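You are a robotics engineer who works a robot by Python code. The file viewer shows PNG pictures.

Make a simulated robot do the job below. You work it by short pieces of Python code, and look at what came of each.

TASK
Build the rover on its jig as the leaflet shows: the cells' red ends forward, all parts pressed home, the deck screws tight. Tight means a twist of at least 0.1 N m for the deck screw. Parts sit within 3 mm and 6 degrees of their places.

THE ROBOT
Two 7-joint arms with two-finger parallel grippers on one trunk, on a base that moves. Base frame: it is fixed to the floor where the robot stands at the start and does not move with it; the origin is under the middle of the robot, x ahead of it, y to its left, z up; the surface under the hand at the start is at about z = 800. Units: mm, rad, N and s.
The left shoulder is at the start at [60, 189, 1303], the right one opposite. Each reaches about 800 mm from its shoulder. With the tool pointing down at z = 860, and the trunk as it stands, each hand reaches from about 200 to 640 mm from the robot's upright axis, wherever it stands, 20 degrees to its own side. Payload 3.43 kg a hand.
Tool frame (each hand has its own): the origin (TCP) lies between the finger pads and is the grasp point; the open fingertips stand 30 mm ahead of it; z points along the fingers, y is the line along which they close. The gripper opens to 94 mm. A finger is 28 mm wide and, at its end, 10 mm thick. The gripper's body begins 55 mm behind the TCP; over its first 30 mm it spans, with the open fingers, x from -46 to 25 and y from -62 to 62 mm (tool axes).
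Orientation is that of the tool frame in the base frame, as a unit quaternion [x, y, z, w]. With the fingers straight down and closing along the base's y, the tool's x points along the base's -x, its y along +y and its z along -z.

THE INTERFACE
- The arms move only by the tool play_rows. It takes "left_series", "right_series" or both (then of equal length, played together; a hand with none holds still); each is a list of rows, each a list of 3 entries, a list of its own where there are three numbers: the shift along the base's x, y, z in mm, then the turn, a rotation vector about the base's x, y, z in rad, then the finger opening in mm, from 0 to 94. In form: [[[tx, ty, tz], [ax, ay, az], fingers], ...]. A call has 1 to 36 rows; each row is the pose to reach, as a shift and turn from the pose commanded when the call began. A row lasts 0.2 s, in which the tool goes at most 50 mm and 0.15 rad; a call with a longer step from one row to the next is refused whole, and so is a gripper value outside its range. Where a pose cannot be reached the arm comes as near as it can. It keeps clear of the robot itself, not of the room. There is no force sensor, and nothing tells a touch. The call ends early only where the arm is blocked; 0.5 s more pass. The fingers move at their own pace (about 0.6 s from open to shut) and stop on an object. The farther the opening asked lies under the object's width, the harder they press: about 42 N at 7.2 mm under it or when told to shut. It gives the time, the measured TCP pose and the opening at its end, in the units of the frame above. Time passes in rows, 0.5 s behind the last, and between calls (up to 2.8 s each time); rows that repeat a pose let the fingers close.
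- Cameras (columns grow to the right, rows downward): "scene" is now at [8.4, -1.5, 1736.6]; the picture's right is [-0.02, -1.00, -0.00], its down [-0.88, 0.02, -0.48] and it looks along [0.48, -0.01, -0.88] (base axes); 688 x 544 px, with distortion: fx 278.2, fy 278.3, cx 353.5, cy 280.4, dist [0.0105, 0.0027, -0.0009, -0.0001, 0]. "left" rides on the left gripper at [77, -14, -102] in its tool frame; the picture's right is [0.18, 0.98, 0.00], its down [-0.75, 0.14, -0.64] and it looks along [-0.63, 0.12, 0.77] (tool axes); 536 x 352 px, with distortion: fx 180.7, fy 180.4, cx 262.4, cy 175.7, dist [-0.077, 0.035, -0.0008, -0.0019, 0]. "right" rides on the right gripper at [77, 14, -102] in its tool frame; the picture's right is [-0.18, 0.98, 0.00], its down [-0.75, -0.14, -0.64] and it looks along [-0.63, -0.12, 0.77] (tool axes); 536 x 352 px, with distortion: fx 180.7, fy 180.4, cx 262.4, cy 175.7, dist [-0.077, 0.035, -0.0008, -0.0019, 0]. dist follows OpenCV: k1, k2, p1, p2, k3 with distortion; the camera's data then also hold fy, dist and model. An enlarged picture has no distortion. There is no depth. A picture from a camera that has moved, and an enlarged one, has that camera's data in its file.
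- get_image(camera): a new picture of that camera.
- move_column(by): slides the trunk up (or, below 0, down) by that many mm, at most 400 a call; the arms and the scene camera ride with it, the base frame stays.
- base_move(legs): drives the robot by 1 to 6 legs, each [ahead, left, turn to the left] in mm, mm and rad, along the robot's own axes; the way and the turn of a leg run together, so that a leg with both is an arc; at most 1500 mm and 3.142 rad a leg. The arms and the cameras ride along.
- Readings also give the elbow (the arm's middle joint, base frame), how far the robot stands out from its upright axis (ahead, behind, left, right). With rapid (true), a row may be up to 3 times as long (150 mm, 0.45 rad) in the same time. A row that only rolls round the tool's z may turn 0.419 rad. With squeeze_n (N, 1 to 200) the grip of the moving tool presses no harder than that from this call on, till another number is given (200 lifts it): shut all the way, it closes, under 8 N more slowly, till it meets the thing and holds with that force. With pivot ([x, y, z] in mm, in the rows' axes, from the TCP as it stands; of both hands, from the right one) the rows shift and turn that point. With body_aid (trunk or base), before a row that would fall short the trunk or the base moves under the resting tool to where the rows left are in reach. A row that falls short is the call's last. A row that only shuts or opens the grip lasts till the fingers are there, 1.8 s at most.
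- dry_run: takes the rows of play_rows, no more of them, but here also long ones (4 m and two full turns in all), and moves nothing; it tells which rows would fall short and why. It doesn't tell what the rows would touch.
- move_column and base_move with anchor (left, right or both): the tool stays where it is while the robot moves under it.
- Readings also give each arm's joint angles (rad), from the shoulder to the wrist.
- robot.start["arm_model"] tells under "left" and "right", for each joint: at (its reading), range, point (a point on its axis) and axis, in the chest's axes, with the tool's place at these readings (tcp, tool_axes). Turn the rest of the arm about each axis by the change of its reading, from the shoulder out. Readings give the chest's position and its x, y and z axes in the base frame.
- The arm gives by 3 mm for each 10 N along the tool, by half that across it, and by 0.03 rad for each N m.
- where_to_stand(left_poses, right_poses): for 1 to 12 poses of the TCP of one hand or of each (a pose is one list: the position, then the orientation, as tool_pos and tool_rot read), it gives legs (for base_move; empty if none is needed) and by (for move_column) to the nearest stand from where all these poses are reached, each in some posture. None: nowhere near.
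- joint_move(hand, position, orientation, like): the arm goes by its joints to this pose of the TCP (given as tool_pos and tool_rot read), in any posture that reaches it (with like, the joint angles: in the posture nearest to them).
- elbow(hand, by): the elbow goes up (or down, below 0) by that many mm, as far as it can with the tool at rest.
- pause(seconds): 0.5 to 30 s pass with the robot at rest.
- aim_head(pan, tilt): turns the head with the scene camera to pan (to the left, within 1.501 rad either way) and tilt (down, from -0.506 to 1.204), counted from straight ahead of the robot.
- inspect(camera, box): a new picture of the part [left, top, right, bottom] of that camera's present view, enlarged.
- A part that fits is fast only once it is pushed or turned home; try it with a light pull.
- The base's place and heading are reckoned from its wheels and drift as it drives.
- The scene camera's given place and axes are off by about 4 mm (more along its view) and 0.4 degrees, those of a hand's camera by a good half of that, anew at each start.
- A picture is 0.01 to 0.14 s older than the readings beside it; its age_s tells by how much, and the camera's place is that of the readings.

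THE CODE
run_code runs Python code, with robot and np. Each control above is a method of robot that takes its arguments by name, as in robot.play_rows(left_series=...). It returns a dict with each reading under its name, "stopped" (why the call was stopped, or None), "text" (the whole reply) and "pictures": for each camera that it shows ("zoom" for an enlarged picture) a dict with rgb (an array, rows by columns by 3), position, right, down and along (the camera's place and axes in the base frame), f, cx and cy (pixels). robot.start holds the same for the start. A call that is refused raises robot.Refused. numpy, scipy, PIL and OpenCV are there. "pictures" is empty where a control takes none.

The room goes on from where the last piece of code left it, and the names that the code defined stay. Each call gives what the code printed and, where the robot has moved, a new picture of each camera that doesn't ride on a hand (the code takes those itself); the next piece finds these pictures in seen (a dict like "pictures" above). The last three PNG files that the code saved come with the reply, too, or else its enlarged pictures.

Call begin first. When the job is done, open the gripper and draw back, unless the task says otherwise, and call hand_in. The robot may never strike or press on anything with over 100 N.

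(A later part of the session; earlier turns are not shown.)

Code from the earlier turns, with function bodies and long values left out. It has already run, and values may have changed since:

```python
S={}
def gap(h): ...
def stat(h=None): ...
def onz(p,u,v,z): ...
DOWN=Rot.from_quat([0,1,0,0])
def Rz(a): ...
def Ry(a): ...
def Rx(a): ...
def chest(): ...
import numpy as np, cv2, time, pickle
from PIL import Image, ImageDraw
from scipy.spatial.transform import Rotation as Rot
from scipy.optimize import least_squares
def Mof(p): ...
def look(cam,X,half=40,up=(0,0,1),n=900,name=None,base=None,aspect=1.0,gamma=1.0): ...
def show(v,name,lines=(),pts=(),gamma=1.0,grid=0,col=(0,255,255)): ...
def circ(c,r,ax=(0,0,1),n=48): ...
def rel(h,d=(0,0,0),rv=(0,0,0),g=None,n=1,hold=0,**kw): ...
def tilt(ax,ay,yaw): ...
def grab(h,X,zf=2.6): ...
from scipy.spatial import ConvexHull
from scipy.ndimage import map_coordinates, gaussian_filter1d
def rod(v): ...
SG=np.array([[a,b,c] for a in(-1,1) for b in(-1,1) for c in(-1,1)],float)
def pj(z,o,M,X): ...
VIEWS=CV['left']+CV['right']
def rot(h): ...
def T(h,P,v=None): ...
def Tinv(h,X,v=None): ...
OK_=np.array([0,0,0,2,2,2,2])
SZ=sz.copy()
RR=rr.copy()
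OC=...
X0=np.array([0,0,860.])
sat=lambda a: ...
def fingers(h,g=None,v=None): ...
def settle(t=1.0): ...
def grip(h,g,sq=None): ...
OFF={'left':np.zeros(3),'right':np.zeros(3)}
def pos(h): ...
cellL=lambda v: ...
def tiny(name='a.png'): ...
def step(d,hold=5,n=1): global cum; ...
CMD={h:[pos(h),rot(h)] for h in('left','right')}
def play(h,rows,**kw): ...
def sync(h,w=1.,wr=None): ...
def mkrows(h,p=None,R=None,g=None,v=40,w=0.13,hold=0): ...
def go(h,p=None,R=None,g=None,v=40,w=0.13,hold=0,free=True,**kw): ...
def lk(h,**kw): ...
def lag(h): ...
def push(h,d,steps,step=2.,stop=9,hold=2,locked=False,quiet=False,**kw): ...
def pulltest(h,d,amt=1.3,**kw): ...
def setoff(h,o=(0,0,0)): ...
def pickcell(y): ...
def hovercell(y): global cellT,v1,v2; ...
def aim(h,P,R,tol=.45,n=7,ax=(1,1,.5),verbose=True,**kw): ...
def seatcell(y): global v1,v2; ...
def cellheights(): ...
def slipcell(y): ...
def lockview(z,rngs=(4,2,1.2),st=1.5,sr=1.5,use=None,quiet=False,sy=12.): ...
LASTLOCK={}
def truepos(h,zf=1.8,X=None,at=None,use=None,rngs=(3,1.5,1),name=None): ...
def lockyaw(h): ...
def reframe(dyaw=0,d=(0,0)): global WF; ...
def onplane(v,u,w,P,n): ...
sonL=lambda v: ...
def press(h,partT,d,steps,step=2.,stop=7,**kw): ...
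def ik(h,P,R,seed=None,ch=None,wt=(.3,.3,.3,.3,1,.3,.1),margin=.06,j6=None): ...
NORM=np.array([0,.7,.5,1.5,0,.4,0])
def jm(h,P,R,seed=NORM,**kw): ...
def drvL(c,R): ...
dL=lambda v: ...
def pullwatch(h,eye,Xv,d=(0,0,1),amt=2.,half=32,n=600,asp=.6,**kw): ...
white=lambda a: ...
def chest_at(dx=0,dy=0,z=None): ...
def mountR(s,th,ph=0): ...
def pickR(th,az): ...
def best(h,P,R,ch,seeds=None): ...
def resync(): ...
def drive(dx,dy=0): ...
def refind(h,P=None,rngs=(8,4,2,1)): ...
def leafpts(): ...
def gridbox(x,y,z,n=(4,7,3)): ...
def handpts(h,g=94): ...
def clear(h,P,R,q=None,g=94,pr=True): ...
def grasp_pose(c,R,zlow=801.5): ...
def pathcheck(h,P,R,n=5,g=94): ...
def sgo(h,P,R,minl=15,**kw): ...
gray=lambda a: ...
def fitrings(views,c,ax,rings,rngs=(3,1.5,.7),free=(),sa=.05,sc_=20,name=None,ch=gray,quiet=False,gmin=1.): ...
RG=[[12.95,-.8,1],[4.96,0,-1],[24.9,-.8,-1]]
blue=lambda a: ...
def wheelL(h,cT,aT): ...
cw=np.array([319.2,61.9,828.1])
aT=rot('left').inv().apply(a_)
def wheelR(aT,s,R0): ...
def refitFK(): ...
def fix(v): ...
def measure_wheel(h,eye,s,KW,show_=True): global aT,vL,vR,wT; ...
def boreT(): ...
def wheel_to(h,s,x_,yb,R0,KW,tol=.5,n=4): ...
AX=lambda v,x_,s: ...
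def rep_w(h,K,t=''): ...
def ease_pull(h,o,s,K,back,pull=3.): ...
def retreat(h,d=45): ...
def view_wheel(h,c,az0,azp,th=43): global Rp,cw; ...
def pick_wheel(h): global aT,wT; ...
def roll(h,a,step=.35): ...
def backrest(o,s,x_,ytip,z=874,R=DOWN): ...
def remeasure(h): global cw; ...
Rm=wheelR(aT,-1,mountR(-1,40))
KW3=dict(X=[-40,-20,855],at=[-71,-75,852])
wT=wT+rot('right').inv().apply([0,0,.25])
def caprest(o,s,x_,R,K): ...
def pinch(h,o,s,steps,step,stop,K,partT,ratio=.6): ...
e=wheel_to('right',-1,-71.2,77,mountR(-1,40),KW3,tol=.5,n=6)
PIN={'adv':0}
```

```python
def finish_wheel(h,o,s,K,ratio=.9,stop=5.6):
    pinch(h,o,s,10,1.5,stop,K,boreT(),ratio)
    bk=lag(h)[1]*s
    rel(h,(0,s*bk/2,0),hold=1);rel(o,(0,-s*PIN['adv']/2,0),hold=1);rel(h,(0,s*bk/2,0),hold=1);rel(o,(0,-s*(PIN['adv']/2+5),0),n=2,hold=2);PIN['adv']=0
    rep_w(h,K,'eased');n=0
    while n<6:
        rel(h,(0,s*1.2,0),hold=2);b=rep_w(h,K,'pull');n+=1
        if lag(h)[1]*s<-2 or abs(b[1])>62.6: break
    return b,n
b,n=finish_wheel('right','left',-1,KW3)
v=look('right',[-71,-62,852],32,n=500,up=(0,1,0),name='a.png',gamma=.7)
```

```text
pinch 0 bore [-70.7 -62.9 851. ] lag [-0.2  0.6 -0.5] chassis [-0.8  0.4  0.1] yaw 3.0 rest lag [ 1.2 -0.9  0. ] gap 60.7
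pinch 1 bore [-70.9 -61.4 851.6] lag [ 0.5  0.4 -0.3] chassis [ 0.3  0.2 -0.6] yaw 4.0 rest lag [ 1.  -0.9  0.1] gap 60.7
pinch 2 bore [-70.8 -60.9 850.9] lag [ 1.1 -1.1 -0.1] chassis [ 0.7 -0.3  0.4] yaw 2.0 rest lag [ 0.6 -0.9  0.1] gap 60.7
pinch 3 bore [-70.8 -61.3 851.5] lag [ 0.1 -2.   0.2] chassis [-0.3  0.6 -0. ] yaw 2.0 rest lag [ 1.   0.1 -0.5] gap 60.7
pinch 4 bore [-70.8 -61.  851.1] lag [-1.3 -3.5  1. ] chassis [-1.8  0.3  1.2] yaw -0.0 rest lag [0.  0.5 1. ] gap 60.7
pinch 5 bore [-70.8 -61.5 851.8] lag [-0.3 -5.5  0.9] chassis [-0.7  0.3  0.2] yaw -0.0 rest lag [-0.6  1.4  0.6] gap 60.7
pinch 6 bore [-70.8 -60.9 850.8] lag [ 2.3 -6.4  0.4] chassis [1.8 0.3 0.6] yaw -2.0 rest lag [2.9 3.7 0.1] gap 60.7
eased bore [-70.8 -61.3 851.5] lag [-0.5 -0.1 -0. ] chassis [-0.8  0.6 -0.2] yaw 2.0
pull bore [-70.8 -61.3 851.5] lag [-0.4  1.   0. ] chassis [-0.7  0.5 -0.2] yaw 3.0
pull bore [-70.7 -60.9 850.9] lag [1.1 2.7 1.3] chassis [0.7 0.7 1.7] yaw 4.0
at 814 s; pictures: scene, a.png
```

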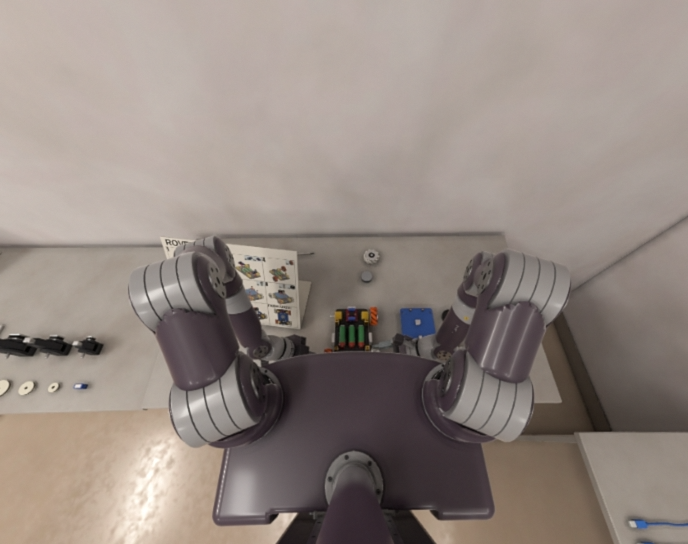

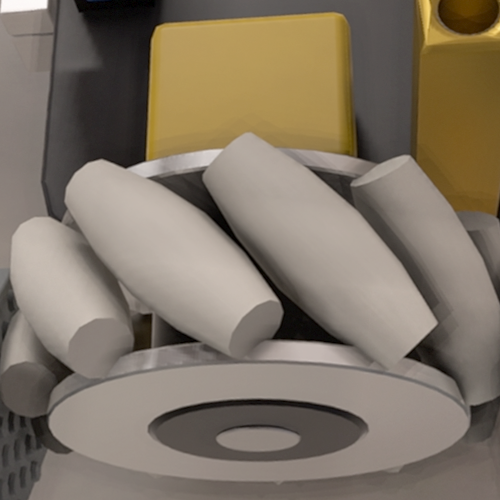

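```python
rel('right',(0,2.6,0),n=2,hold=2);grip('right',76);retreat('right',30);go('right',CMD['right'][0]+[0,0,50])
go('left',CMD['left'][0]+[0,4,60],v=15)
sgo('left',[-50,80,950],tilt(-30,0,-90),g=94,hold=4)
# the right gripper's real outline, seen by the left camera
v=look('left',T('right',[0,0,-70]),110,n=900,aspect=.8)
hp=[(np.array([T('right',[a,b,z_]) for a,b in[(-46,-64),(25,-64),(25,64),(-46,64),(-46,-64)]]),(0,255,255)) for z_ in(-55,-125)]
show(v,'a.png',hp,gamma=.7)
for flip in(0,1):
  for th in((43,48,52) if not flip else (50,60,65)):
    for ph in(0,15,30,45):
        R=mountR(1,th,ph)*(Rz(180) if flip else Rz(0));res=[]
        a=R.inv().apply([0,1,0]);cap=np.array([-14 if flip else 14,0,30])+a*24.8
        P=np.array([71.2,77+26.5,851.5])-R.apply(cap)
        sol=best('left',P,R,chest(),[[.2,.8,1.3,1,a_,b_,c_] for a_,b_,c_ in[(1.6,.8,-.5),(-1.3,-.8,2),(1.6,.8,2.5),(1.6,.8,-2.5),(-1.3,-.8,-.5)]])
        o=clear('left',P,R,sol[0] if sol else NORM,76,False)
        print(flip,th,ph,{k:o[k][:2] for k in('fing','body','cam','wrist')},sol[:2])
```

```text
grip right 76 -> 75.3
0 43 0 {'fing': (18, 831), 'body': (2, 866), 'cam': (35, 960), 'wrist': (2, 899)} [[0.24, 1.09, 1.02, 0.98, 1.27, 0.84, 0.08], [0.24, 1.54, 0.05, 1.7, -1.68, -0.79, 2.94]]
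0 43 15 {'fing': (11, 819), 'body': (2, 849), 'cam': (62, 954), 'wrist': (22, 896)} [[0.27, 1.01, 1.21, 0.93, 1.53, 0.85, -0.36], [0.27, 1.07, 1.06, 1.07, -1.57, -0.85, 2.71]]
0 43 30 {'fing': (11, 810), 'body': (4, 832), 'cam': (84, 942), 'wrist': (37, 886)} [[0.32, 1.06, 1.22, 0.98, -1.38, -0.96, 2.33]]
0 43 45 {'fing': (24, 803), 'body': (5, 816), 'cam': (103, 923), 'wrist': (47, 871)} [[0.36, 1.13, 1.31, 0.86, -1.28, -1.11, 2.02]]
0 48 0 {'fing': (18, 833), 'body': (4, 875), 'cam': (42, 964), 'wrist': (6, 909)} [[0.19, 1.02, 1.04, 1.04, 1.31, 0.74, 0.07], [0.19, 1.36, 0.31, 1.61, -1.63, -0.72, 2.94]]
0 48 15 {'fing': (14, 821), 'body': (2, 857), 'cam': (70, 958), 'wrist': (28, 906)} [[0.23, 0.92, 1.27, 0.97, 1.63, 0.77, -0.41], [0.23, 0.99, 1.11, 1.12, -1.45, -0.78, 2.65]]
0 48 30 {'fing': (17, 811), 'body': (3, 839), 'cam': (91, 945), 'wrist': (45, 895)} [[0.27, 0.91, 1.45, 0.85, 1.86, 0.89, -0.8], [0.27, 0.97, 1.3, 1.01, -1.24, -0.91, 2.26]]
0 48 45 {'fing': (31, 804), 'body': (7, 823), 'cam': (110, 926), 'wrist': (56, 878)} [[0.32, 1.05, 1.39, 0.89, -1.13, -1.09, 1.95]]
0 52 0 {'fing': (19, 834), 'body': (3, 882), 'cam': (48, 967), 'wrist': (9, 917)} [[0.16, 0.97, 1.04, 1.09, 1.35, 0.67, 0.06], [0.16, 1.26, 0.43, 1.57, -1.58, -0.65, 2.94]]
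0 52 15 {'fing': (17, 822), 'body': (3, 864), 'cam': (77, 961), 'wrist': (33, 913)} [[0.18, 0.85, 1.32, 0.99, 1.72, 0.71, -0.44], [0.19, 0.93, 1.14, 1.15, -1.35, -0.72, 2.6]]
0 52 30 {'fing': (22, 813), 'body': (5, 846), 'cam': (98, 947), 'wrist': (51, 902)} [[0.22, 0.83, 1.52, 0.87, 1.97, 0.85, -0.86], [0.22, 0.9, 1.35, 1.03, -1.12, -0.88, 2.2]]
0 52 45 {'fing': (35, 805), 'body': (13, 827), 'cam': (116, 927), 'wrist': (62, 884)} [[0.27, 1.0, 1.45, 0.91, -1.01, -1.09, 1.9]]
1 50 0 {'fing': (18, 834), 'body': (5, 892), 'cam': (7, 864), 'wrist': (8, 913)} [[0.18, 0.83, 1.6, 0.42, 1.08, 0.8, -2.74], [0.18, 0.84, 1.5, 0.56, -2.01, -0.77, 0.34]]
1 50 15 {'fing': (16, 822), 'body': (6, 874), 'cam': (11, 854), 'wrist': (31, 909)} [[0.21, 0.78, 1.6, 0.64, -1.63, -0.74, -0.21], [0.21, 0.9, 1.27, 1.01, 1.69, 0.74, 2.7]]
1 50 30 {'fing': (19, 812), 'body': (7, 854), 'cam': (15, 844), 'wrist': (48, 899)} [[0.25, 0.95, 1.3, 1.05, 1.98, 0.9, 2.21], [0.25, 0.83, 1.6, 0.74, -1.28, -0.85, -0.76]]
1 50 45 {'fing': (33, 805), 'body': (22, 835), 'cam': (18, 835), 'wrist': (59, 881)} [[0.3, 0.96, 1.6, 0.7, -1.11, -1.05, -1.13]]
1 60 0 {'fing': (24, 838), 'body': (4, 906), 'cam': (20, 891), 'wrist': (14, 931)} [[0.07, 0.68, 1.6, 0.6, 1.08, 0.6, -2.67], [0.07, 0.69, 1.57, 0.62, -2.05, -0.59, 0.46]]
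1 60 15 {'fing': (23, 826), 'body': (6, 887), 'cam': (29, 881), 'wrist': (41, 926)} [[0.09, 0.64, 1.6, 0.84, -1.36, -0.56, -0.37], [0.09, 0.73, 1.39, 1.04, 1.93, 0.59, 2.61]]
1 60 30 {'fing': (33, 815), 'body': (20, 866), 'cam': (37, 868), 'wrist': (61, 914)} [[0.11, 0.8, 1.42, 1.11, -0.84, -0.84, -1.06], [0.11, 0.71, 1.6, 0.94, 2.25, 0.79, 2.16]]
1 60 45 {'fing': (43, 808), 'body': (37, 845), 'cam': (43, 854), 'wrist': (75, 893)} [[0.14, 0.88, 1.6, 0.9, -0.73, -1.08, -1.3]]
1 65 0 {'fing': (29, 840), 'body': (7, 912), 'cam': (26, 905), 'wrist': (19, 938)} [[0.01, 0.63, 1.6, 0.66, 1.05, 0.51, -2.59], [0.01, 0.63, 1.59, 0.67, -2.09, -0.51, 0.55]]
1 65 15 {'fing': (29, 828), 'body': (14, 893), 'cam': (38, 894), 'wrist': (47, 933)} [[0.02, 0.58, 1.6, 0.9, -1.19, -0.48, -0.46], [0.02, 0.64, 1.47, 1.04, 2.06, 0.51, 2.57]]
1 65 30 {'fing': (40, 817), 'body': (27, 872), 'cam': (48, 880), 'wrist': (68, 920)} [[0.03, 0.71, 1.51, 1.09, -0.67, -0.79, -1.11], [0.02, 0.66, 1.6, 1.01, 2.46, 0.77, 2.07]]
1 65 45 {'fing': (48, 809), 'body': (45, 849), 'cam': (56, 864), 'wrist': (82, 899)} [[0.04, 0.85, 1.6, 0.97, -0.54, -1.1, -1.35]]
at 820 s; pictures: scene, a.png
```

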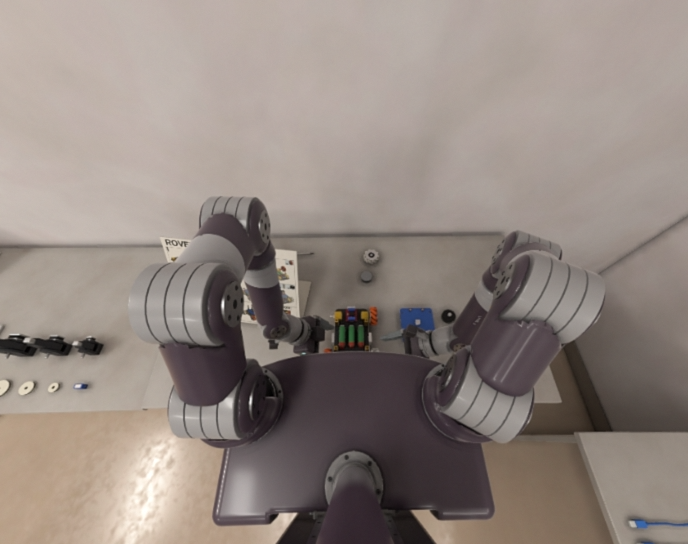

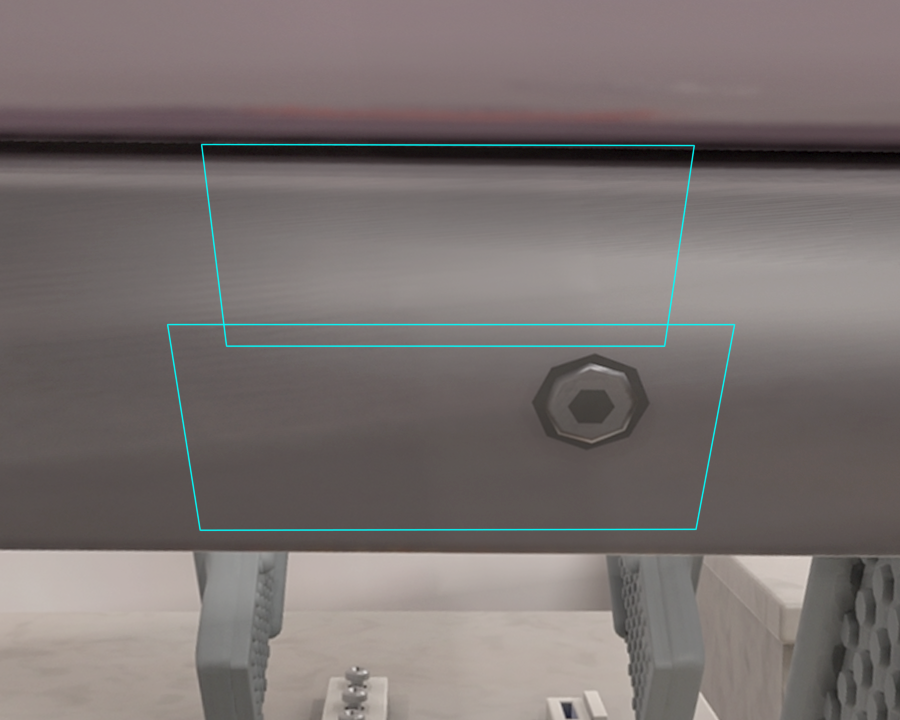

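```python
H=np.array([160,-110,935.]);Rgv=Rx(45)*Ry(-20)*DOWN;Rtk=tilt(-45,0,-90)
SD=[[0,.8,.8,1.3,a_,b_,c_] for a_,b_,c_ in[(0,.4,0),(1.4,.8,-1.4),(-1.4,-.8,1.4),(1.4,.8,-2.6),(-1.4,-.8,0),(1.4,.8,2.6)]]
print('giver',best('right',H-Rgv.apply([3,0,20]),Rgv,chest(),SD))
sol=best('left',H-Rtk.apply([0,0,12]),Rtk,chest(),SD);print('taker',sol);clear('left',H-Rtk.apply([0,0,12]),Rtk,sol[0]);clear('left',H-Rtk.apply([0,0,80]),Rtk,sol[0])
R=tilt(0,0,90);P=np.array([71.2,92,863.5]);sol=best('left',P,R,chest(),SD);print('mount',sol);clear('left',P,R,sol[0],76)
R=pickR(20,11);print('pick',best('right',np.array([338,-81,808])-R.apply([3,0,30]),R,chest(),SD[:1]))
R=tilt(38,0,90);print('rest',best('right',np.array([71,-88,851.5])-R.apply([-13,0,29]),R,chest(),SD))
stat()
sgo('left',[-40,110,970],tilt(-25,0,-90))
sgo('right',[0,-130,970],mountR(-1,50));sgo('right',[90,-120,990],mountR(-1,65));sgo('right',[150,-120,1010],tilt(0,0,-90));sgo('right',[190,-110,1000],tilt(0,0,11),g=94);stat('right')
c=np.array([339,-80,827.]);setoff('right');Rp=pickR(20,11)
sgo('right',np.array([c[0],c[1],808+55])-Rp.apply([3,0,30])-[15,3,0],Rp,hold=6);stat('right')
v=look('right',c-[0,0,8],42,n=600);g=v['rgb'].astype(float);m=((g.max(2)<np.percentile(g.max(2),50)*.45)&(sat(g)<14)).astype(np.uint8)
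m=cv2.morphologyEx(m,cv2.MORPH_OPEN,np.ones((5,5),np.uint8));n,l,st,ce=cv2.connectedComponentsWithStats(m);k=1+st[1:,4].argmax()
cw=onz(v,st[k,0]+st[k,2]/2,st[k,1]+st[k,3]/2,826.5);print(cw);remeasure('right')
```

```text
giver [[0.22, 0.54, 1.6, 0.66, 1.52, 0.81, -1.44], [0.22, 0.84, 0.9, 1.34, -1.35, -0.83, 1.32]]
taker [[-0.35, 1.14, 0.45, 1.26, -1.54, -0.73, 0.43], [-0.36, 0.93, 0.96, 0.81, 1.44, 0.74, -2.5]]
[-0.35  1.14  0.45  1.26 -1.54 -0.73  0.43] (leaflet gap, lowest z, farthest x) {'fing': (216, 912, 223), 'body': (156, 965, 224), 'cam': (102, 931, 168), 'wrist': (69, 984, 208), 'fore': (67, 1038, 207), 'upper': (249, 1272, 117)}
[-0.35  1.14  0.45  1.26 -1.54 -0.73  0.43] (leaflet gap, lowest z, farthest x) {'fing': (167, 960, 223), 'body': (104, 1013, 224), 'cam': (55, 979, 168), 'wrist': (69, 1032, 208), 'fore': (67, 1038, 207), 'upper': (249, 1272, 117)}
mount [[-0.31, 0.94, 0.8, 1.4, 0.93, 0.0, 0.93], [-0.31, 0.95, 0.79, 1.4, 2.33, -0.0, -0.47], [-0.3, 0.95, 0.78, 1.41, -0.47, -0.0, 2.33], [-0.31, 0.94, 0.8, 1.4, 0.23, 0.0, 1.63]]
[-0.31  0.94  0.8   1.4   0.93  0.    0.93] (leaflet gap, lowest z, farthest x) {'fing': (63, 834, 125), 'body': (27, 918, 135), 'cam': (134, 946, 107), 'wrist': (52, 940, 119), 'fore': (81, 1021, 117), 'upper': (258, 1276, 99)}
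pick [[-0.19, 1.64, 0.24, 0.56, -0.01, 0.35, 0.02]]
rest [[0.17, 1.17, 0.63, 1.44, -1.61, -0.65, -0.16], [0.17, 0.87, 1.3, 0.84, 1.25, 0.69, -2.94], [0.17, 1.23, 0.51, 1.53, 1.57, 0.65, 2.94]]
left [-48.684  75.41  949.006] z [ 0.007 -0.497 -0.868] y [ 1.    -0.001  0.008] gap 93.7 q [-0.042  0.569  1.084  1.841 -0.998 -0.632 -0.641]
right [ -70.352 -119.401  930.097] z [ 0.003  0.773 -0.634] y [ 1.    -0.003  0.001] gap 75.3 q [ 0.504  0.763  1.225  1.515  1.403  0.763 -0.471]
right [ 192.089 -111.131 1002.118] z [-0.005 -0.006 -1.   ] y [-0.194  0.981 -0.005] gap 93.6 q [-0.185  1.007  0.042  1.689 -0.012  0.408  0.012]
right [320.533 -87.484 893.387] z [ 0.332  0.061 -0.941] y [-0.19   0.982 -0.003] gap 93.6 q [-0.182  1.487 -0.007  1.127 -0.019  0.188  0.021]
[338.164 -81.441 826.5  ]
rings [338.9  -81.28 827.26] ax [ 0.001 -0.     1.   ] r [12.95  4.96 24.9 ] res 0.08 [60, 60, 60]
[ 1.151 -0.919  0.351]
at 831 s; pictures: scene, b.png
```

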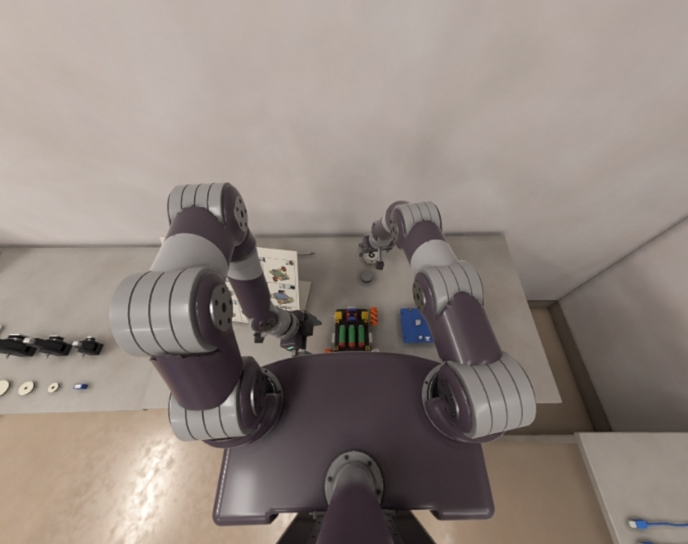

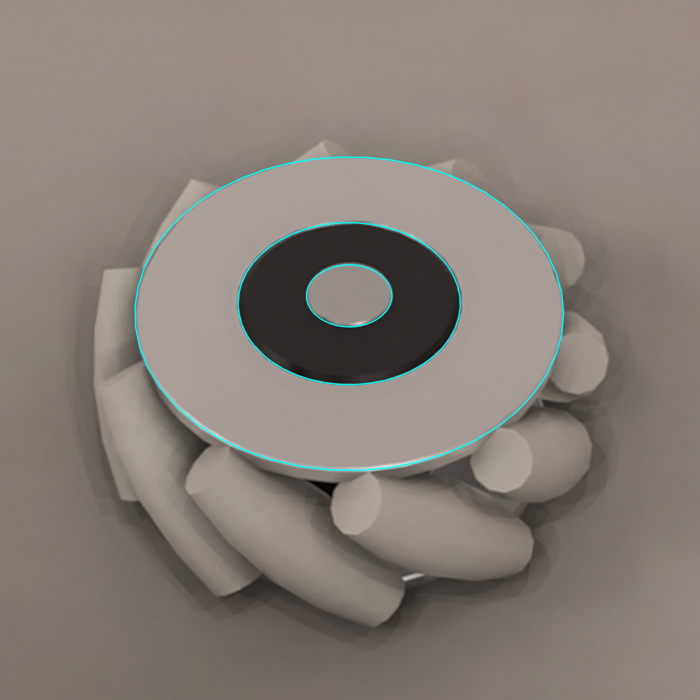

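```python
Pg=np.array([cw[0],cw[1],cw[2]-20.8])-Rp.apply([5,0,30])
go('right',Pg+[0,0,24],Rp,v=10,hold=3);sync('right',.5);go('right',Pg,Rp,v=6,hold=3);print(lag('right'))
grip('right',0,200);settle(.5);assert 57<gap('right')<62
wT=Tinv('right',cw);aT=rot('right').inv().apply([0,0,1]);wT[1]=.5
go('right',CMD['right'][0]+[0,0,25],v=6,hold=4)
v=look('right',T('right',wT)-[0,0,10],42,n=600)
c_,a_,_=fitrings([v],T('right',wT),rot('right').apply(aT),RG,name='b.png',ch=blue);wT=Tinv('right',c_);aT=rot('right').inv().apply(a_);print(wT,aT)
mid=lambda:wT-aT*13.25
go('right',[300,-90,930],Rp);go('right',[220,-130,980],tilt(0,0,5));go('right',[190,-130,970],Rx(22)*Ry(-8)*DOWN);stat('right')
go('right',H-Rgv.apply(mid()),Rgv,hold=5);stat('right')
sgo('left',[60,10,1010],tilt(-38,0,-90));stat('left')
sgo('left',H-Rtk.apply([0,0,85]),Rtk,hold=6);stat('left')
v=look('left',T('right',mid()),70,n=800);show(v,'a.png',wheelL('right',wT,aT)+[circ(T('right',wT-aT*25.7),24.9,rot('right').apply(aT))]+[(l+Rtk.apply([0,0,73]),(255,0,255)) for l in fingers('left')],gamma=.7)
```

```text
[-0.9   -0.39   0.161]
grip right 0 -> 60.6
rings [340.46 -80.82 852.38] ax [-0.015 -0.007  1.   ] r [12.95  4.96 24.9 ] res 0.13 [60, 60, 60]
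[-3.085  0.539 12.169] [-0.329 -0.011 -0.944]
right [ 189.986 -129.917  970.044] z [ 0.138  0.369 -0.919] y [-0.003  0.928  0.372] gap 60.6 q [ 0.044  0.867  0.487  1.52   1.258  0.403 -1.215]
right [ 152.189 -128.731  950.298] z [ 0.341  0.662 -0.667] y [0.002 0.709 0.705] gap 60.6 q [ 0.239  0.826  0.902  1.361  1.773  0.829 -1.833]
left [  57.396   11.659 1010.154] z [-0.007 -0.611 -0.792] y [ 1.    -0.002 -0.007] gap 93.7 q [-0.173  0.682  0.593  1.885 -1.395 -0.66  -0.021]
left [152.753 -48.294 995.225] z [-0.007 -0.705 -0.71 ] y [ 1.    -0.001 -0.009] gap 93.7 q [-0.237  0.988  0.365  1.546 -1.604 -0.759  0.358]
at 846 s; pictures: scene, b.png, a.png
```

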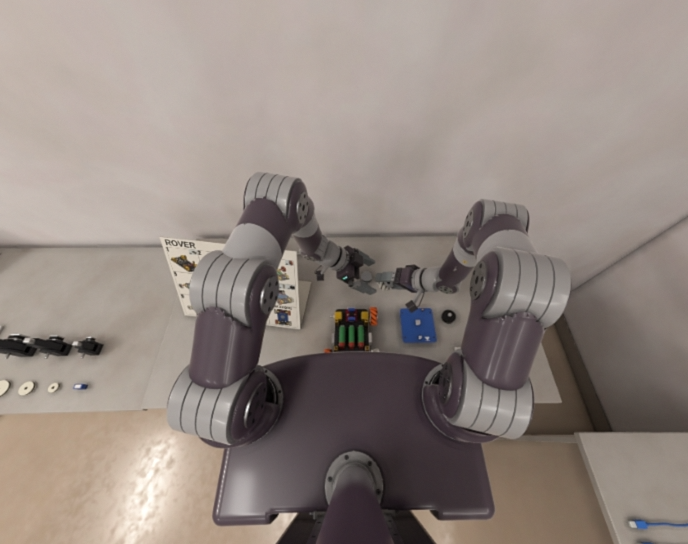

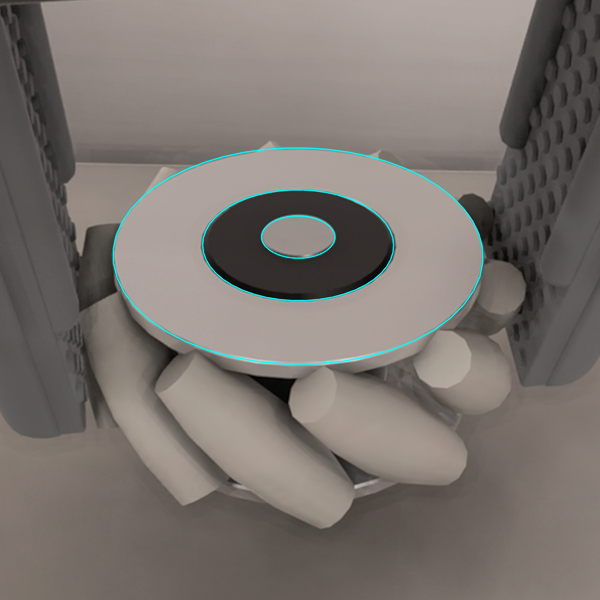

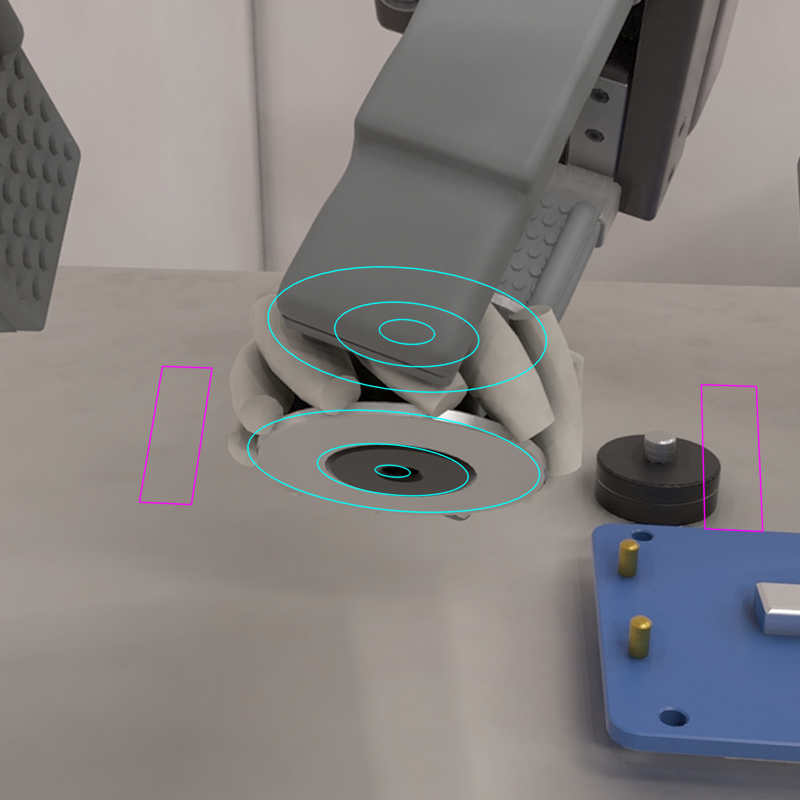

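```python
RGI=[[12.95,0,1],[24.9,-.8,0]]
a=rot('right').apply(aT);v=look('left',T('right',boreT()),40,n=700)
cb,ab,_=fitrings([v],T('right',boreT())+[-1.5,0,0],-a,RGI,sa=.01,ch=blue,name='b.png');cm=cb+a*13.25;print(cm,T('right',mid()))
sync('left');sync('right')
vv=np.cross(Rtk.apply([1,0,0]),-a);Rt2=Rot.from_rotvec(vv)*Rtk
sgo('left',cm-Rt2.apply([0,0,50]),Rt2,v=10,hold=4);print(lag('left'));sync('left',.7)
sgo('left',cm-Rt2.apply([0,0,14]),Rt2,v=6,hold=4);print(lag('left'),lag('right'))
v=look('left',cb,62,n=700);cb,ab,_=fitrings([v],cb,-a,RGI,sa=.01,ch=blue,name='a.png');print('mid in left tool',Tinv('left',cb-ab*13.25),rot('left').inv().apply(ab))
```

```text
rings [ 158.82 -100.83  926.05] ax [-0.001  0.715 -0.7  ] r [12.95 24.9 ] res 0.11 [60, 51]
[ 158.66  -110.273  935.349] [ 160.106 -110.682  935.201]
[ 1.996 -0.257  0.276]
[ 0.208  0.204 -0.048] [ 0.105 -0.261 -0.06 ]
rings [ 160.14 -102.21  925.8 ] ax [-0.002  0.712 -0.703] r [12.95 24.9 ] res 0.07 [60, 52]
mid in left tool [-1.357  0.814 15.503] [ 1.    -0.017 -0.001]
at 850 s; pictures: scene, b.png, a.png
```

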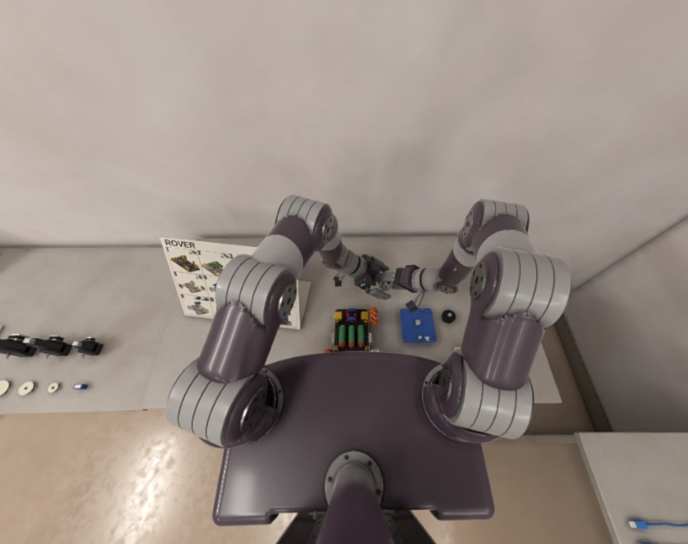

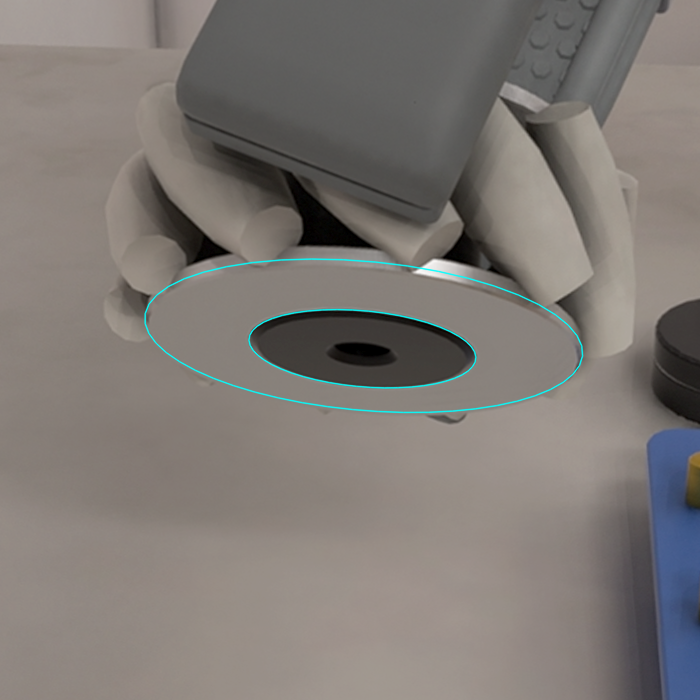

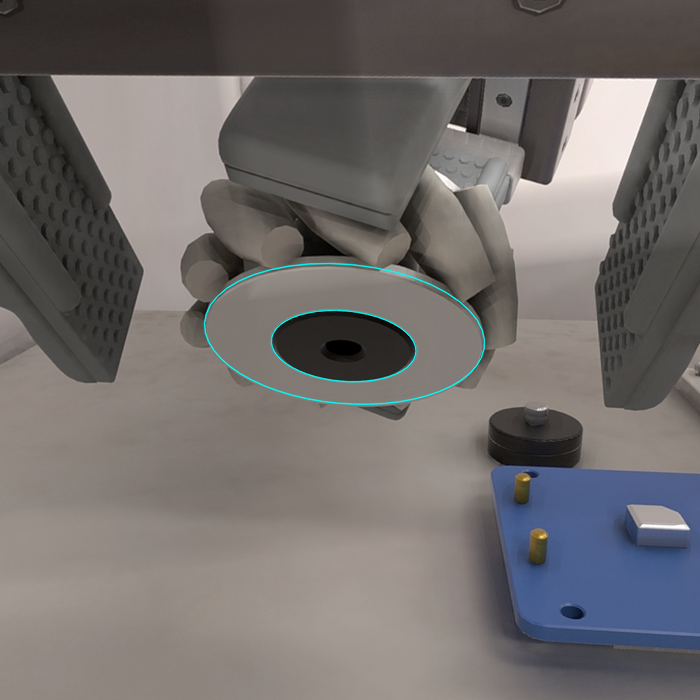

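```python
rel('left',rot('left').apply([-.8,.7,1]),hold=2)
grip('left',0,200);settle(.5);print(lag('left'),lag('right'));assert 57<gap('left')<62.5
grip('right',72);retreat('right',50);settle(.5);print(gap('left'))
v=look('left',T('left',[12,0,14.5]),42,n=700);cb,ab,_=fitrings([v],T('left',[12.5,0.1,14.5]),rot('left').apply([1,0,0]),RGI,sa=.05,ch=blue,name='a.png')
aT=rot('left').inv().apply(-ab);wT=Tinv('left',cb)+aT*26.5;print(wT,aT,boreT())
```

```text
grip left 0 -> 60.8
[-0.88   0.125 -0.239] [-0.07  0.12  0.23]
grip right 72 -> 71.4
60.8
rings [ 158.6  -102.18  925.45] ax [-0.001  0.714 -0.7  ] r [12.95 24.9 ] res 0.06 [60, 53]
[-13.215   0.016  14.016] [-1.     0.015  0.001] [13.282 -0.383 13.983]
at 856 s; pictures: scene, a.png
```

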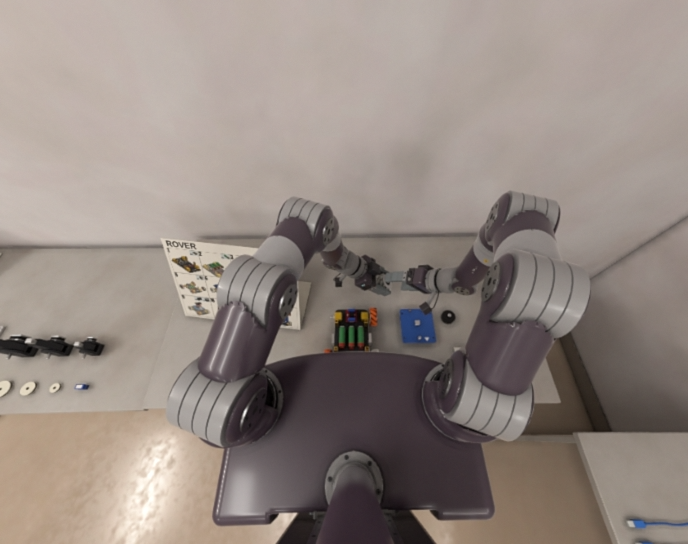

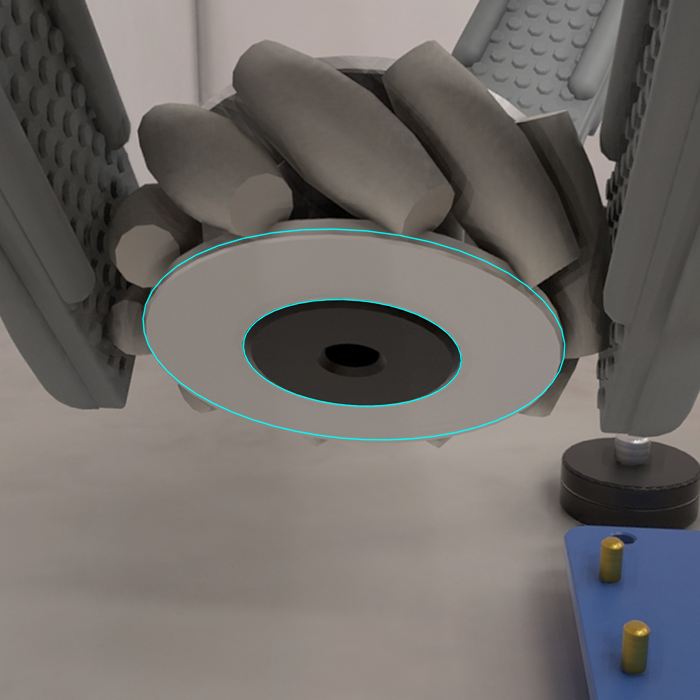

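```python
sgo('left',[90,-30,1000],tilt(-42,0,-90));sgo('left',[-20,90,975],tilt(-30,0,-90));stat('left')
sgo('left',[-25,110,948],tilt(0,0,-90));stat('left')
sgo('left',[-25,110,945],DOWN);sgo('left',[-15,110,945],tilt(0,0,90));stat('left')
Rm=wheelR(aT,1,tilt(0,0,90));sgo('left',[71,100,945],Rm);sgo('left',np.array([71.2,86,895])-Rm.apply(boreT()),Rm,hold=5);stat('left')
go('right',[100,-150,980],tilt(38,0,30));go('right',[60,-90,945],tilt(36,0,55),hold=5);stat('right')
KW4=dict(X=[45,30,855],at=[71,75,852])
setoff('left');setoff('right')
lk('left',rngs=(8,5,3,1.5,1),name='c.png',**KW4);lk('right',zf=2.6,rngs=(8,5,3,1.5,1),X=[30,10,855],at=T('left',boreT()));print(OFF,lockyaw('left'),lockyaw('right'),LASTLOCK['left']['lockq'],LASTLOCK['right']['lockq'])
b1=T('left',boreT());vR=fix(look('right',b1,42,n=700))
c2,a2,_=fitrings([vR],b1,-rot('left').apply(aT),RGI,sa=.003,ch=blue,name='a.png');o=vR['position'];b2=o+(c2-o)*(b1[1]-o[1])/(c2[1]-o[1]);print(b1,b2,b2-b1)
```

```text
left [-20.42   87.274 974.312] z [-0.004 -0.502 -0.865] y [ 1.    -0.004 -0.003] gap 60.8 q [ 0.019  0.6    0.887  1.934 -1.157 -0.579 -0.524]
left [-22.484 107.802 948.23 ] z [-0.006  0.001 -1.   ] y [ 1.    -0.001 -0.006] gap 60.8 q [-0.361  0.19   1.436  1.518 -0.311  0.002 -0.911]
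left [-15.996 109.004 942.995] z [ 0.003  0.001 -1.   ] y [-1.    -0.001 -0.003] gap 60.8 q [-0.346  0.415  1.225  1.607  0.028 -0.11   1.878]
left [ 71.263  99.079 908.921] z [-0.003 -0.    -1.   ] y [-1.     0.02   0.003] gap 60.8 q [-0.286  0.721  1.018  1.319  0.01   0.084  1.815]
right [ 60.176 -88.007 945.15 ] z [ 0.     0.591 -0.807] y [-0.818  0.464  0.34 ] gap 71.4 q [ 0.07   0.677  1.101  1.347  1.491  0.634 -2.503]
weak lock (96, np.float64(0.6070930464216402))
{'left': array([-0.836,  1.818, -1.084]), 'right': array([-0.426, -0.329, -0.067])} [-0.603  0.045 -2.557] [ 0.256 -0.054  4.631] (96, np.float64(0.6070930464216402)) (90, np.float64(0.18125064705239713))
rings [ 70.1   85.92 895.11] ax [-0.005 -1.     0.005] r [12.95 24.9 ] res 0.05 [43, 39]
[ 70.953  87.731 895.286] [ 70.535  87.731 894.463] [-0.418 -0.    -0.823]
at 872 s; pictures: scene, c.png, a.png
```

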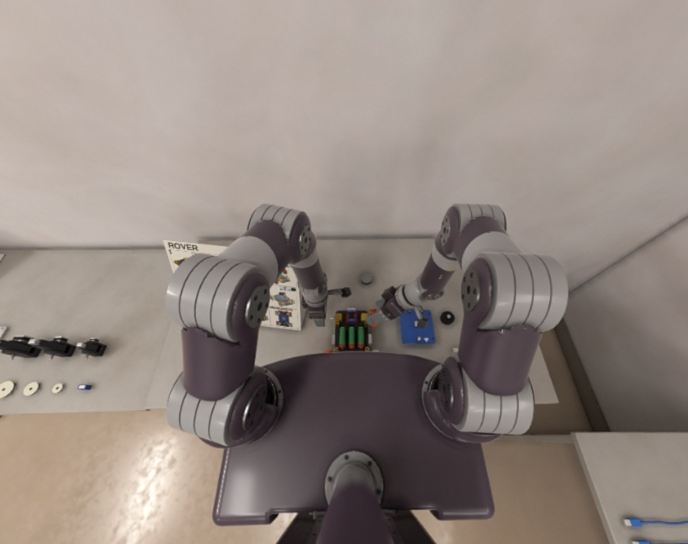

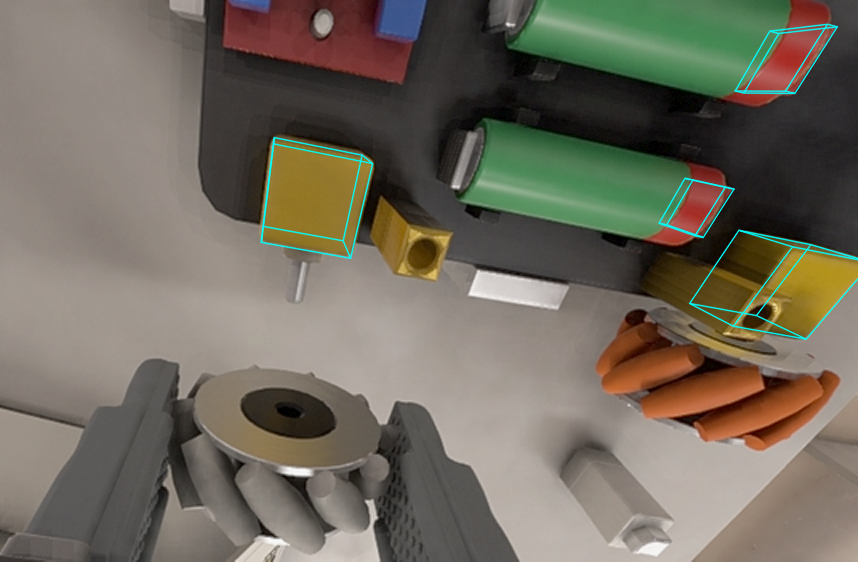

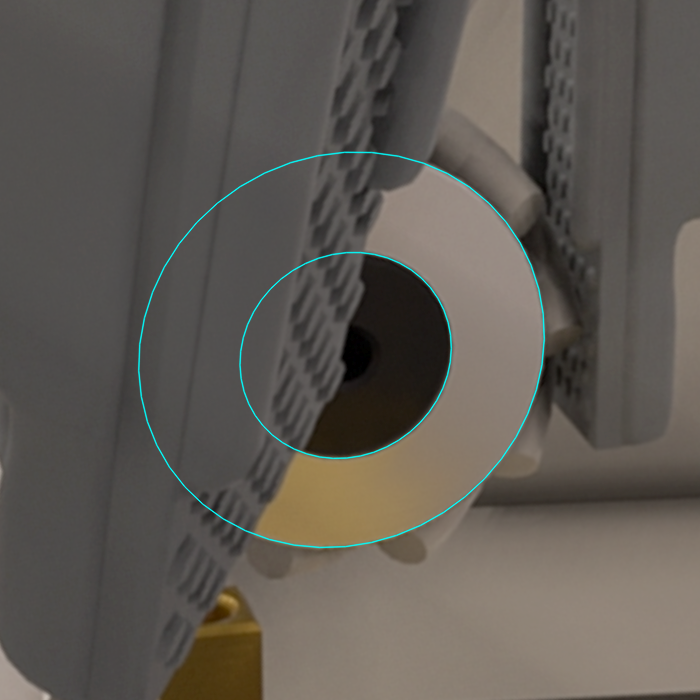

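```python
lib2='''
def boxP(c,sz,r): return np.array(c,float)+SG*(np.array(sz,float)/2-r)
def cylP(c,r,L,ax,n=28):
    ax=np.array(ax,float);return np.vstack([circ(np.array(c,float)+ax*L/2*k,r,ax,n)[:-1] for k in(1,-1)])
CH={'red':lambda a:a[...,0]-a[...,1],'yel':lambda a:a[...,1]-a[...,2],'grn':lambda a:a[...,1]-a[...,0],'blu':lambda a:a[...,2]-a[...,0],'wht':lambda a:a.min(2),'blk':lambda a:-a.mean(2)}
def inhull(H,P,m):
    t=np.roll(H,-1,0)-H;t/=np.linalg.norm(t,axis=1)[:,None];n=np.stack([t[:,1],-t[:,0]],1)
    return (P@n.T-(H*n).sum(1)).max(1)<m
def medges(z,o,M,model,rng,sp=4):
    Hh,Ww=z['rgb'].shape[:2];a=z['rgb'].astype(np.float32);I={};G=[];out=[]
    for m in model:
        uv,dp=pj(z,o,M,m['P'])
        if dp.min()<15: G.append(None);continue
        hv=ConvexHull(uv).vertices;G.append((uv,dp,hv,m['r']*z['f']/dp.mean()))
    for k,(m,g) in enumerate(zip(model,G)):
        if g is None or not m['ch'] or m.get('occ'): continue
        uv,dp,hv,rp=g;smp=[];acc=0
        for i,j in zip(hv,np.roll(hv,-1)):
            L=np.linalg.norm(uv[j]-uv[i]);t=(uv[j]-uv[i])/L;n=np.array([t[1],-t[0]])
            if len(m['P'])==8: ss=np.arange(2.5,L-2,sp)
            else: ss=np.arange(acc,L,sp);acc=(acc-L)%sp
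            for s_ in ss: smp.append([i,j,*(uv[i]+t*s_+n*rp),*t,dp[i]+(dp[j]-dp[i])*s_/L])
        if not smp: continue
        smp=np.array(smp);ok=(smp[:,2]>rng+4)&(smp[:,2]<Ww-rng-5)&(smp[:,3]>rng+4)&(smp[:,3]<Hh-rng-5)
        for k2,(m2,g2) in enumerate(zip(model,G)):
            if k2==k or g2 is None or not ok.any(): continue
            ins=inhull(g2[0][g2[2]],smp[:,2:4],g2[3]+2.5)
            ok&=~(ins&((m2['ch']==m['ch'])|(g2[1].min()<smp[:,6])))
        smp=smp[ok]
        if not len(smp): continue
        if m['ch'] not in I: I[m['ch']]=CH[m['ch']](a)
        t=smp[:,4:6];n=np.stack([t[:,1],-t[:,0]],1);ss=np.arange(-rng-2,rng+2.01,.25)
        pts=smp[:,None,2:4]+ss[None,:,None]*n[:,None]
        pr=sum(map_coordinates(I[m['ch']],[pts[...,1]+d*t[:,1:2],pts[...,0]+d*t[:,0:1]],order=1) for d in(-1,0,1))/3
        gr=-gaussian_filter1d(pr,3,axis=1,order=1)[:,8:-8]*4
        for q in range(len(smp)):
            g_=gr[q];mm=g_.argmax()
            if g_[mm]<m.get('g',5) or mm in(0,len(g_)-1): continue
            dm=.5*(g_[mm-1]-g_[mm+1])/(g_[mm-1]-2*g_[mm]+g_[mm+1])
            out.append([k,*m['P'][int(smp[q,0])],*m['P'][int(smp[q,1])],m['r'],*(smp[q,2:4]+n[q]*(ss[8+mm]+dm*.25))])
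    return np.array(out).reshape(-1,10)
def mres(z,o,M,E):
    a,da=pj(z,o,M,E[:,1:4]);b,db=pj(z,o,M,E[:,4:7]);t=b-a;t/=np.linalg.norm(t,axis=1)[:,None]
    return ((E[:,8:10]-a)*np.stack([t[:,1],-t[:,0]],1)).sum(1)-E[:,7]*z['f']*2/(da+db)
def small(z,k,X):
    kk=z['f']/np.linalg.norm(z['position']-X)
    if kk<=k*1.1: return z,kk
    s_=k/kk;zz=dict(z);zz['rgb']=cv2.resize(z['rgb'],None,fx=s_,fy=s_,interpolation=cv2.INTER_AREA)
    zz['f']=z['f']*s_;zz['cx']=(z['cx']+.5)*s_-.5;zz['cy']=(z['cy']+.5)*s_-.5;return zz,k
def handocc(z):
    "the fingers and bodies of both hands, as hiders"
    out=[]
    for h in('left','right'):
        p,R=z['tcp'][h];g=z['gap'][h]
        for s in(1,-1):
            out.append(dict(P=p+R.apply(boxP([0,s*(g/2+5),20],[28,10,20],0)),r=.5,ch=None))
            out.append(dict(P=p+R.apply(boxP([0,s*(g/2+8),-20],[28,16,70],0)),r=.5,ch=None))
        if h!=z['cam']: out.append(dict(P=p+R.apply(boxP([-10,0,-90],[71,124,70],0)),r=.5,ch=None))
        else: out.append(dict(P=p+R.apply(boxP([-10,0,-58],[62,110,6],0)),r=.5,ch=None))
        for P in HELD.get(h,[]): out.append(dict(P=p+R.apply(P),r=.5,ch=None))
    return out
def lockview(z,rngs=(4,2,1.2),st=1.5,sr=1.5,use=None,quiet=False,sy=12.,model=None):
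    o,M=z['position'].copy(),Mof(z);d=np.zeros(7);zz,k=small(z,2.4,X0);model=(MODEL if model is None else model)+handocc(z)
    def pp(d):
        Y=rod(np.array([0,0,d[6]*1e-3]));return X0+Y@(o+d[:3]-X0),Y@rod(d[3:6]*1e-3)@M
    for rg in rngs:
        E=medges(zz,*pp(d),model,max(2,round(rg*k)))
        s=least_squares(lambda d:np.r_[mres(zz,*pp(d),E),d[:3]/st,d[3:6]/sr,d[6]/sy],d,loss='soft_l1',f_scale=.4);d=s.x
    o2,M2=pp(d);z['position']=o2;z['right'],z['down'],z['along']=M2.T;z['E']=E
    z['lock']=d;z['lockR']=M2@M.T;z['locko']=(o,o2);z['lockq']=(len(E),round(float(np.median(abs(s.fun))),2))
    if not quiet: print('lock',z['lockq'],d.round(2))
    return d
def showlock(z,name,s=1.6):
    z2=dict(z);z2['rgb']=cv2.resize(z['rgb'],None,fx=s,fy=s,interpolation=cv2.INTER_CUBIC);z2['f']=z['f']*s;z2['cx']=(z['cx']+.5)*s-.5;z2['cy']=(z['cy']+.5)*s-.5
    a=show(z2,None,gamma=.7)
    for k in np.unique(z['E'][:,0]).astype(int):
        uv=pj(z2,z2['position'],Mof(z2),MODEL[k]['P'])[0];cv2.polylines(a,[np.round(uv[ConvexHull(uv).vertices]*16).astype(np.int32)],True,(0,255,255),1,cv2.LINE_AA,4)
    Image.fromarray(a[::-1,::-1]).save(name)
def truepos(h,zf=1.8,X=None,at=None,use=None,rngs=(3,1.5,1),name=None):
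    z=grab(h,X0 if X is None else X,zf);d=lockview(z,rngs,quiet=True);o,o2=z['locko']
    at=(pos(h)+rot(h).apply([0,0,25]) if np.linalg.norm(pos(h)-X0)<140 else X0) if at is None else np.array(at,float)
    LASTLOCK[h]=z
    if z['lockq'][0]<25 or z['lockq'][1]>.5: print('weak lock',z['lockq'])
    if name: showlock(z,name)
    return pos(h)+(o2+z['lockR']@(at-o))-at
'''
open('lib2.py','w').write(lib2);exec(lib2);HELD={}
def posts(w,zt,r,px=45.2,py=49.): return [dict(P=boxP([a*px,b*py,(zt+840.8)/2],[w,w,zt-840.8],r),r=r,ch='yel',n='post') for a in(1,-1) for b in(1,-1)]
BASE=[dict(P=boxP(c,SZ[k],RR[k]),r=RR[k],ch='red' if k==0 else 'yel',n='term' if k==0 else 'motor') for c,k in zip(OC,OK_)]
x_=np.array([10.3,881,.4,45.2,49.])
for it in range(2):
    EE=[]
    for z in VIEWS:
        md=BASE+posts(*x_);E=medges(z,z['position'],Mof(z),md,3);E=E[E[:,0]>=7]
        idx=[(int(e[0])-7,np.abs(md[int(e[0])]['P']-e[1:4]).sum(1).argmin(),np.abs(md[int(e[0])]['P']-e[4:7]).sum(1).argmin()) for e in E];EE.append((E,np.array(idx)))
    def f(x):
        PP=np.array([m['P'] for m in posts(*x)]);r=[]
        for z,(E,i) in zip(VIEWS,EE):
            E=E.copy();E[:,1:4]=PP[i[:,0],i[:,1]];E[:,4:7]=PP[i[:,0],i[:,2]];E[:,7]=x[2];r.append(mres(z,z['position'],Mof(z),E))
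        return np.concatenate(r)
    s=least_squares(f,x_,loss='soft_l1',f_scale=.4);x_=s.x;print(x_,np.median(abs(s.fun)))
POST=x_.copy()
CELLS=[dict(P=cylP([5.3,y,852.9],9,54.4,[1,0,0]),r=0,ch='grn',n='cell') for y in(31,0,-31)]+[dict(P=cylP([-26.9,y,852.9],9,10,[1,0,0]),r=0,ch='red',occ=True,n='band') for y in(31,0,-31)]
def wheelocc(x,s): return dict(P=cylP([x,s*74.6,851.5],31.5,26.5,[0,1,0]),r=0,ch=None,n='wheel')
OTHER=[dict(P=boxP([-99,0,860.5],[14,44,21],0),r=0,ch=None),dict(P=boxP([76.2,0,856],[43.5,37.4,16],0),r=0,ch='red',occ=True)]
MODEL=BASE+posts(*POST)+CELLS+OTHER+[wheelocc(-71.2,1),wheelocc(-71.2,-1),wheelocc(71.2,-1)]
HELD['left']=[cylP(wT-aT*13.25,31.5,26.5,aT)]
lk('left',rngs=(4,2,1),name='c.png',**KW4);lk('right',zf=2.6,X=[30,10,855],at=T('left',boreT()),name='b.png');print(OFF,lockyaw('left'),lockyaw('right'),LASTLOCK['left']['lockq'],LASTLOCK['right']['lockq'])
b1=T('left',boreT());vR=fix(look('right',b1,42,n=700))
c2,a2,_=fitrings([vR],b1,-rot('left').apply(aT),RGI,sa=.003,ch=blue);o=vR['position'];b2=o+(c2-o)*(b1[1]-o[1])/(c2[1]-o[1]);print(b1,b2,b2-b1)
```

```text
[ 10.404 880.87   -0.085  45.218  49.108] 0.2968246514496342
[ 10.455 880.836  -0.064  45.209  49.097] 0.2795343814162524
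{'left': array([-1.258,  2.361, -1.52 ]), 'right': array([-0.486, -0.768,  0.165])} [-0.101  1.68   2.334] [ 0.974 -0.932  5.188] (198, 0.19) (191, 0.28)
rings [ 70.11  85.89 895.2 ] ax [-0.006 -1.     0.005] r [12.95 24.9 ] res 0.06 [43, 38]
[ 70.531  88.273 894.85 ] [ 70.685  88.273 894.348] [ 0.154 -0.    -0.503]
at 872 s; pictures: c.png, b.png
```

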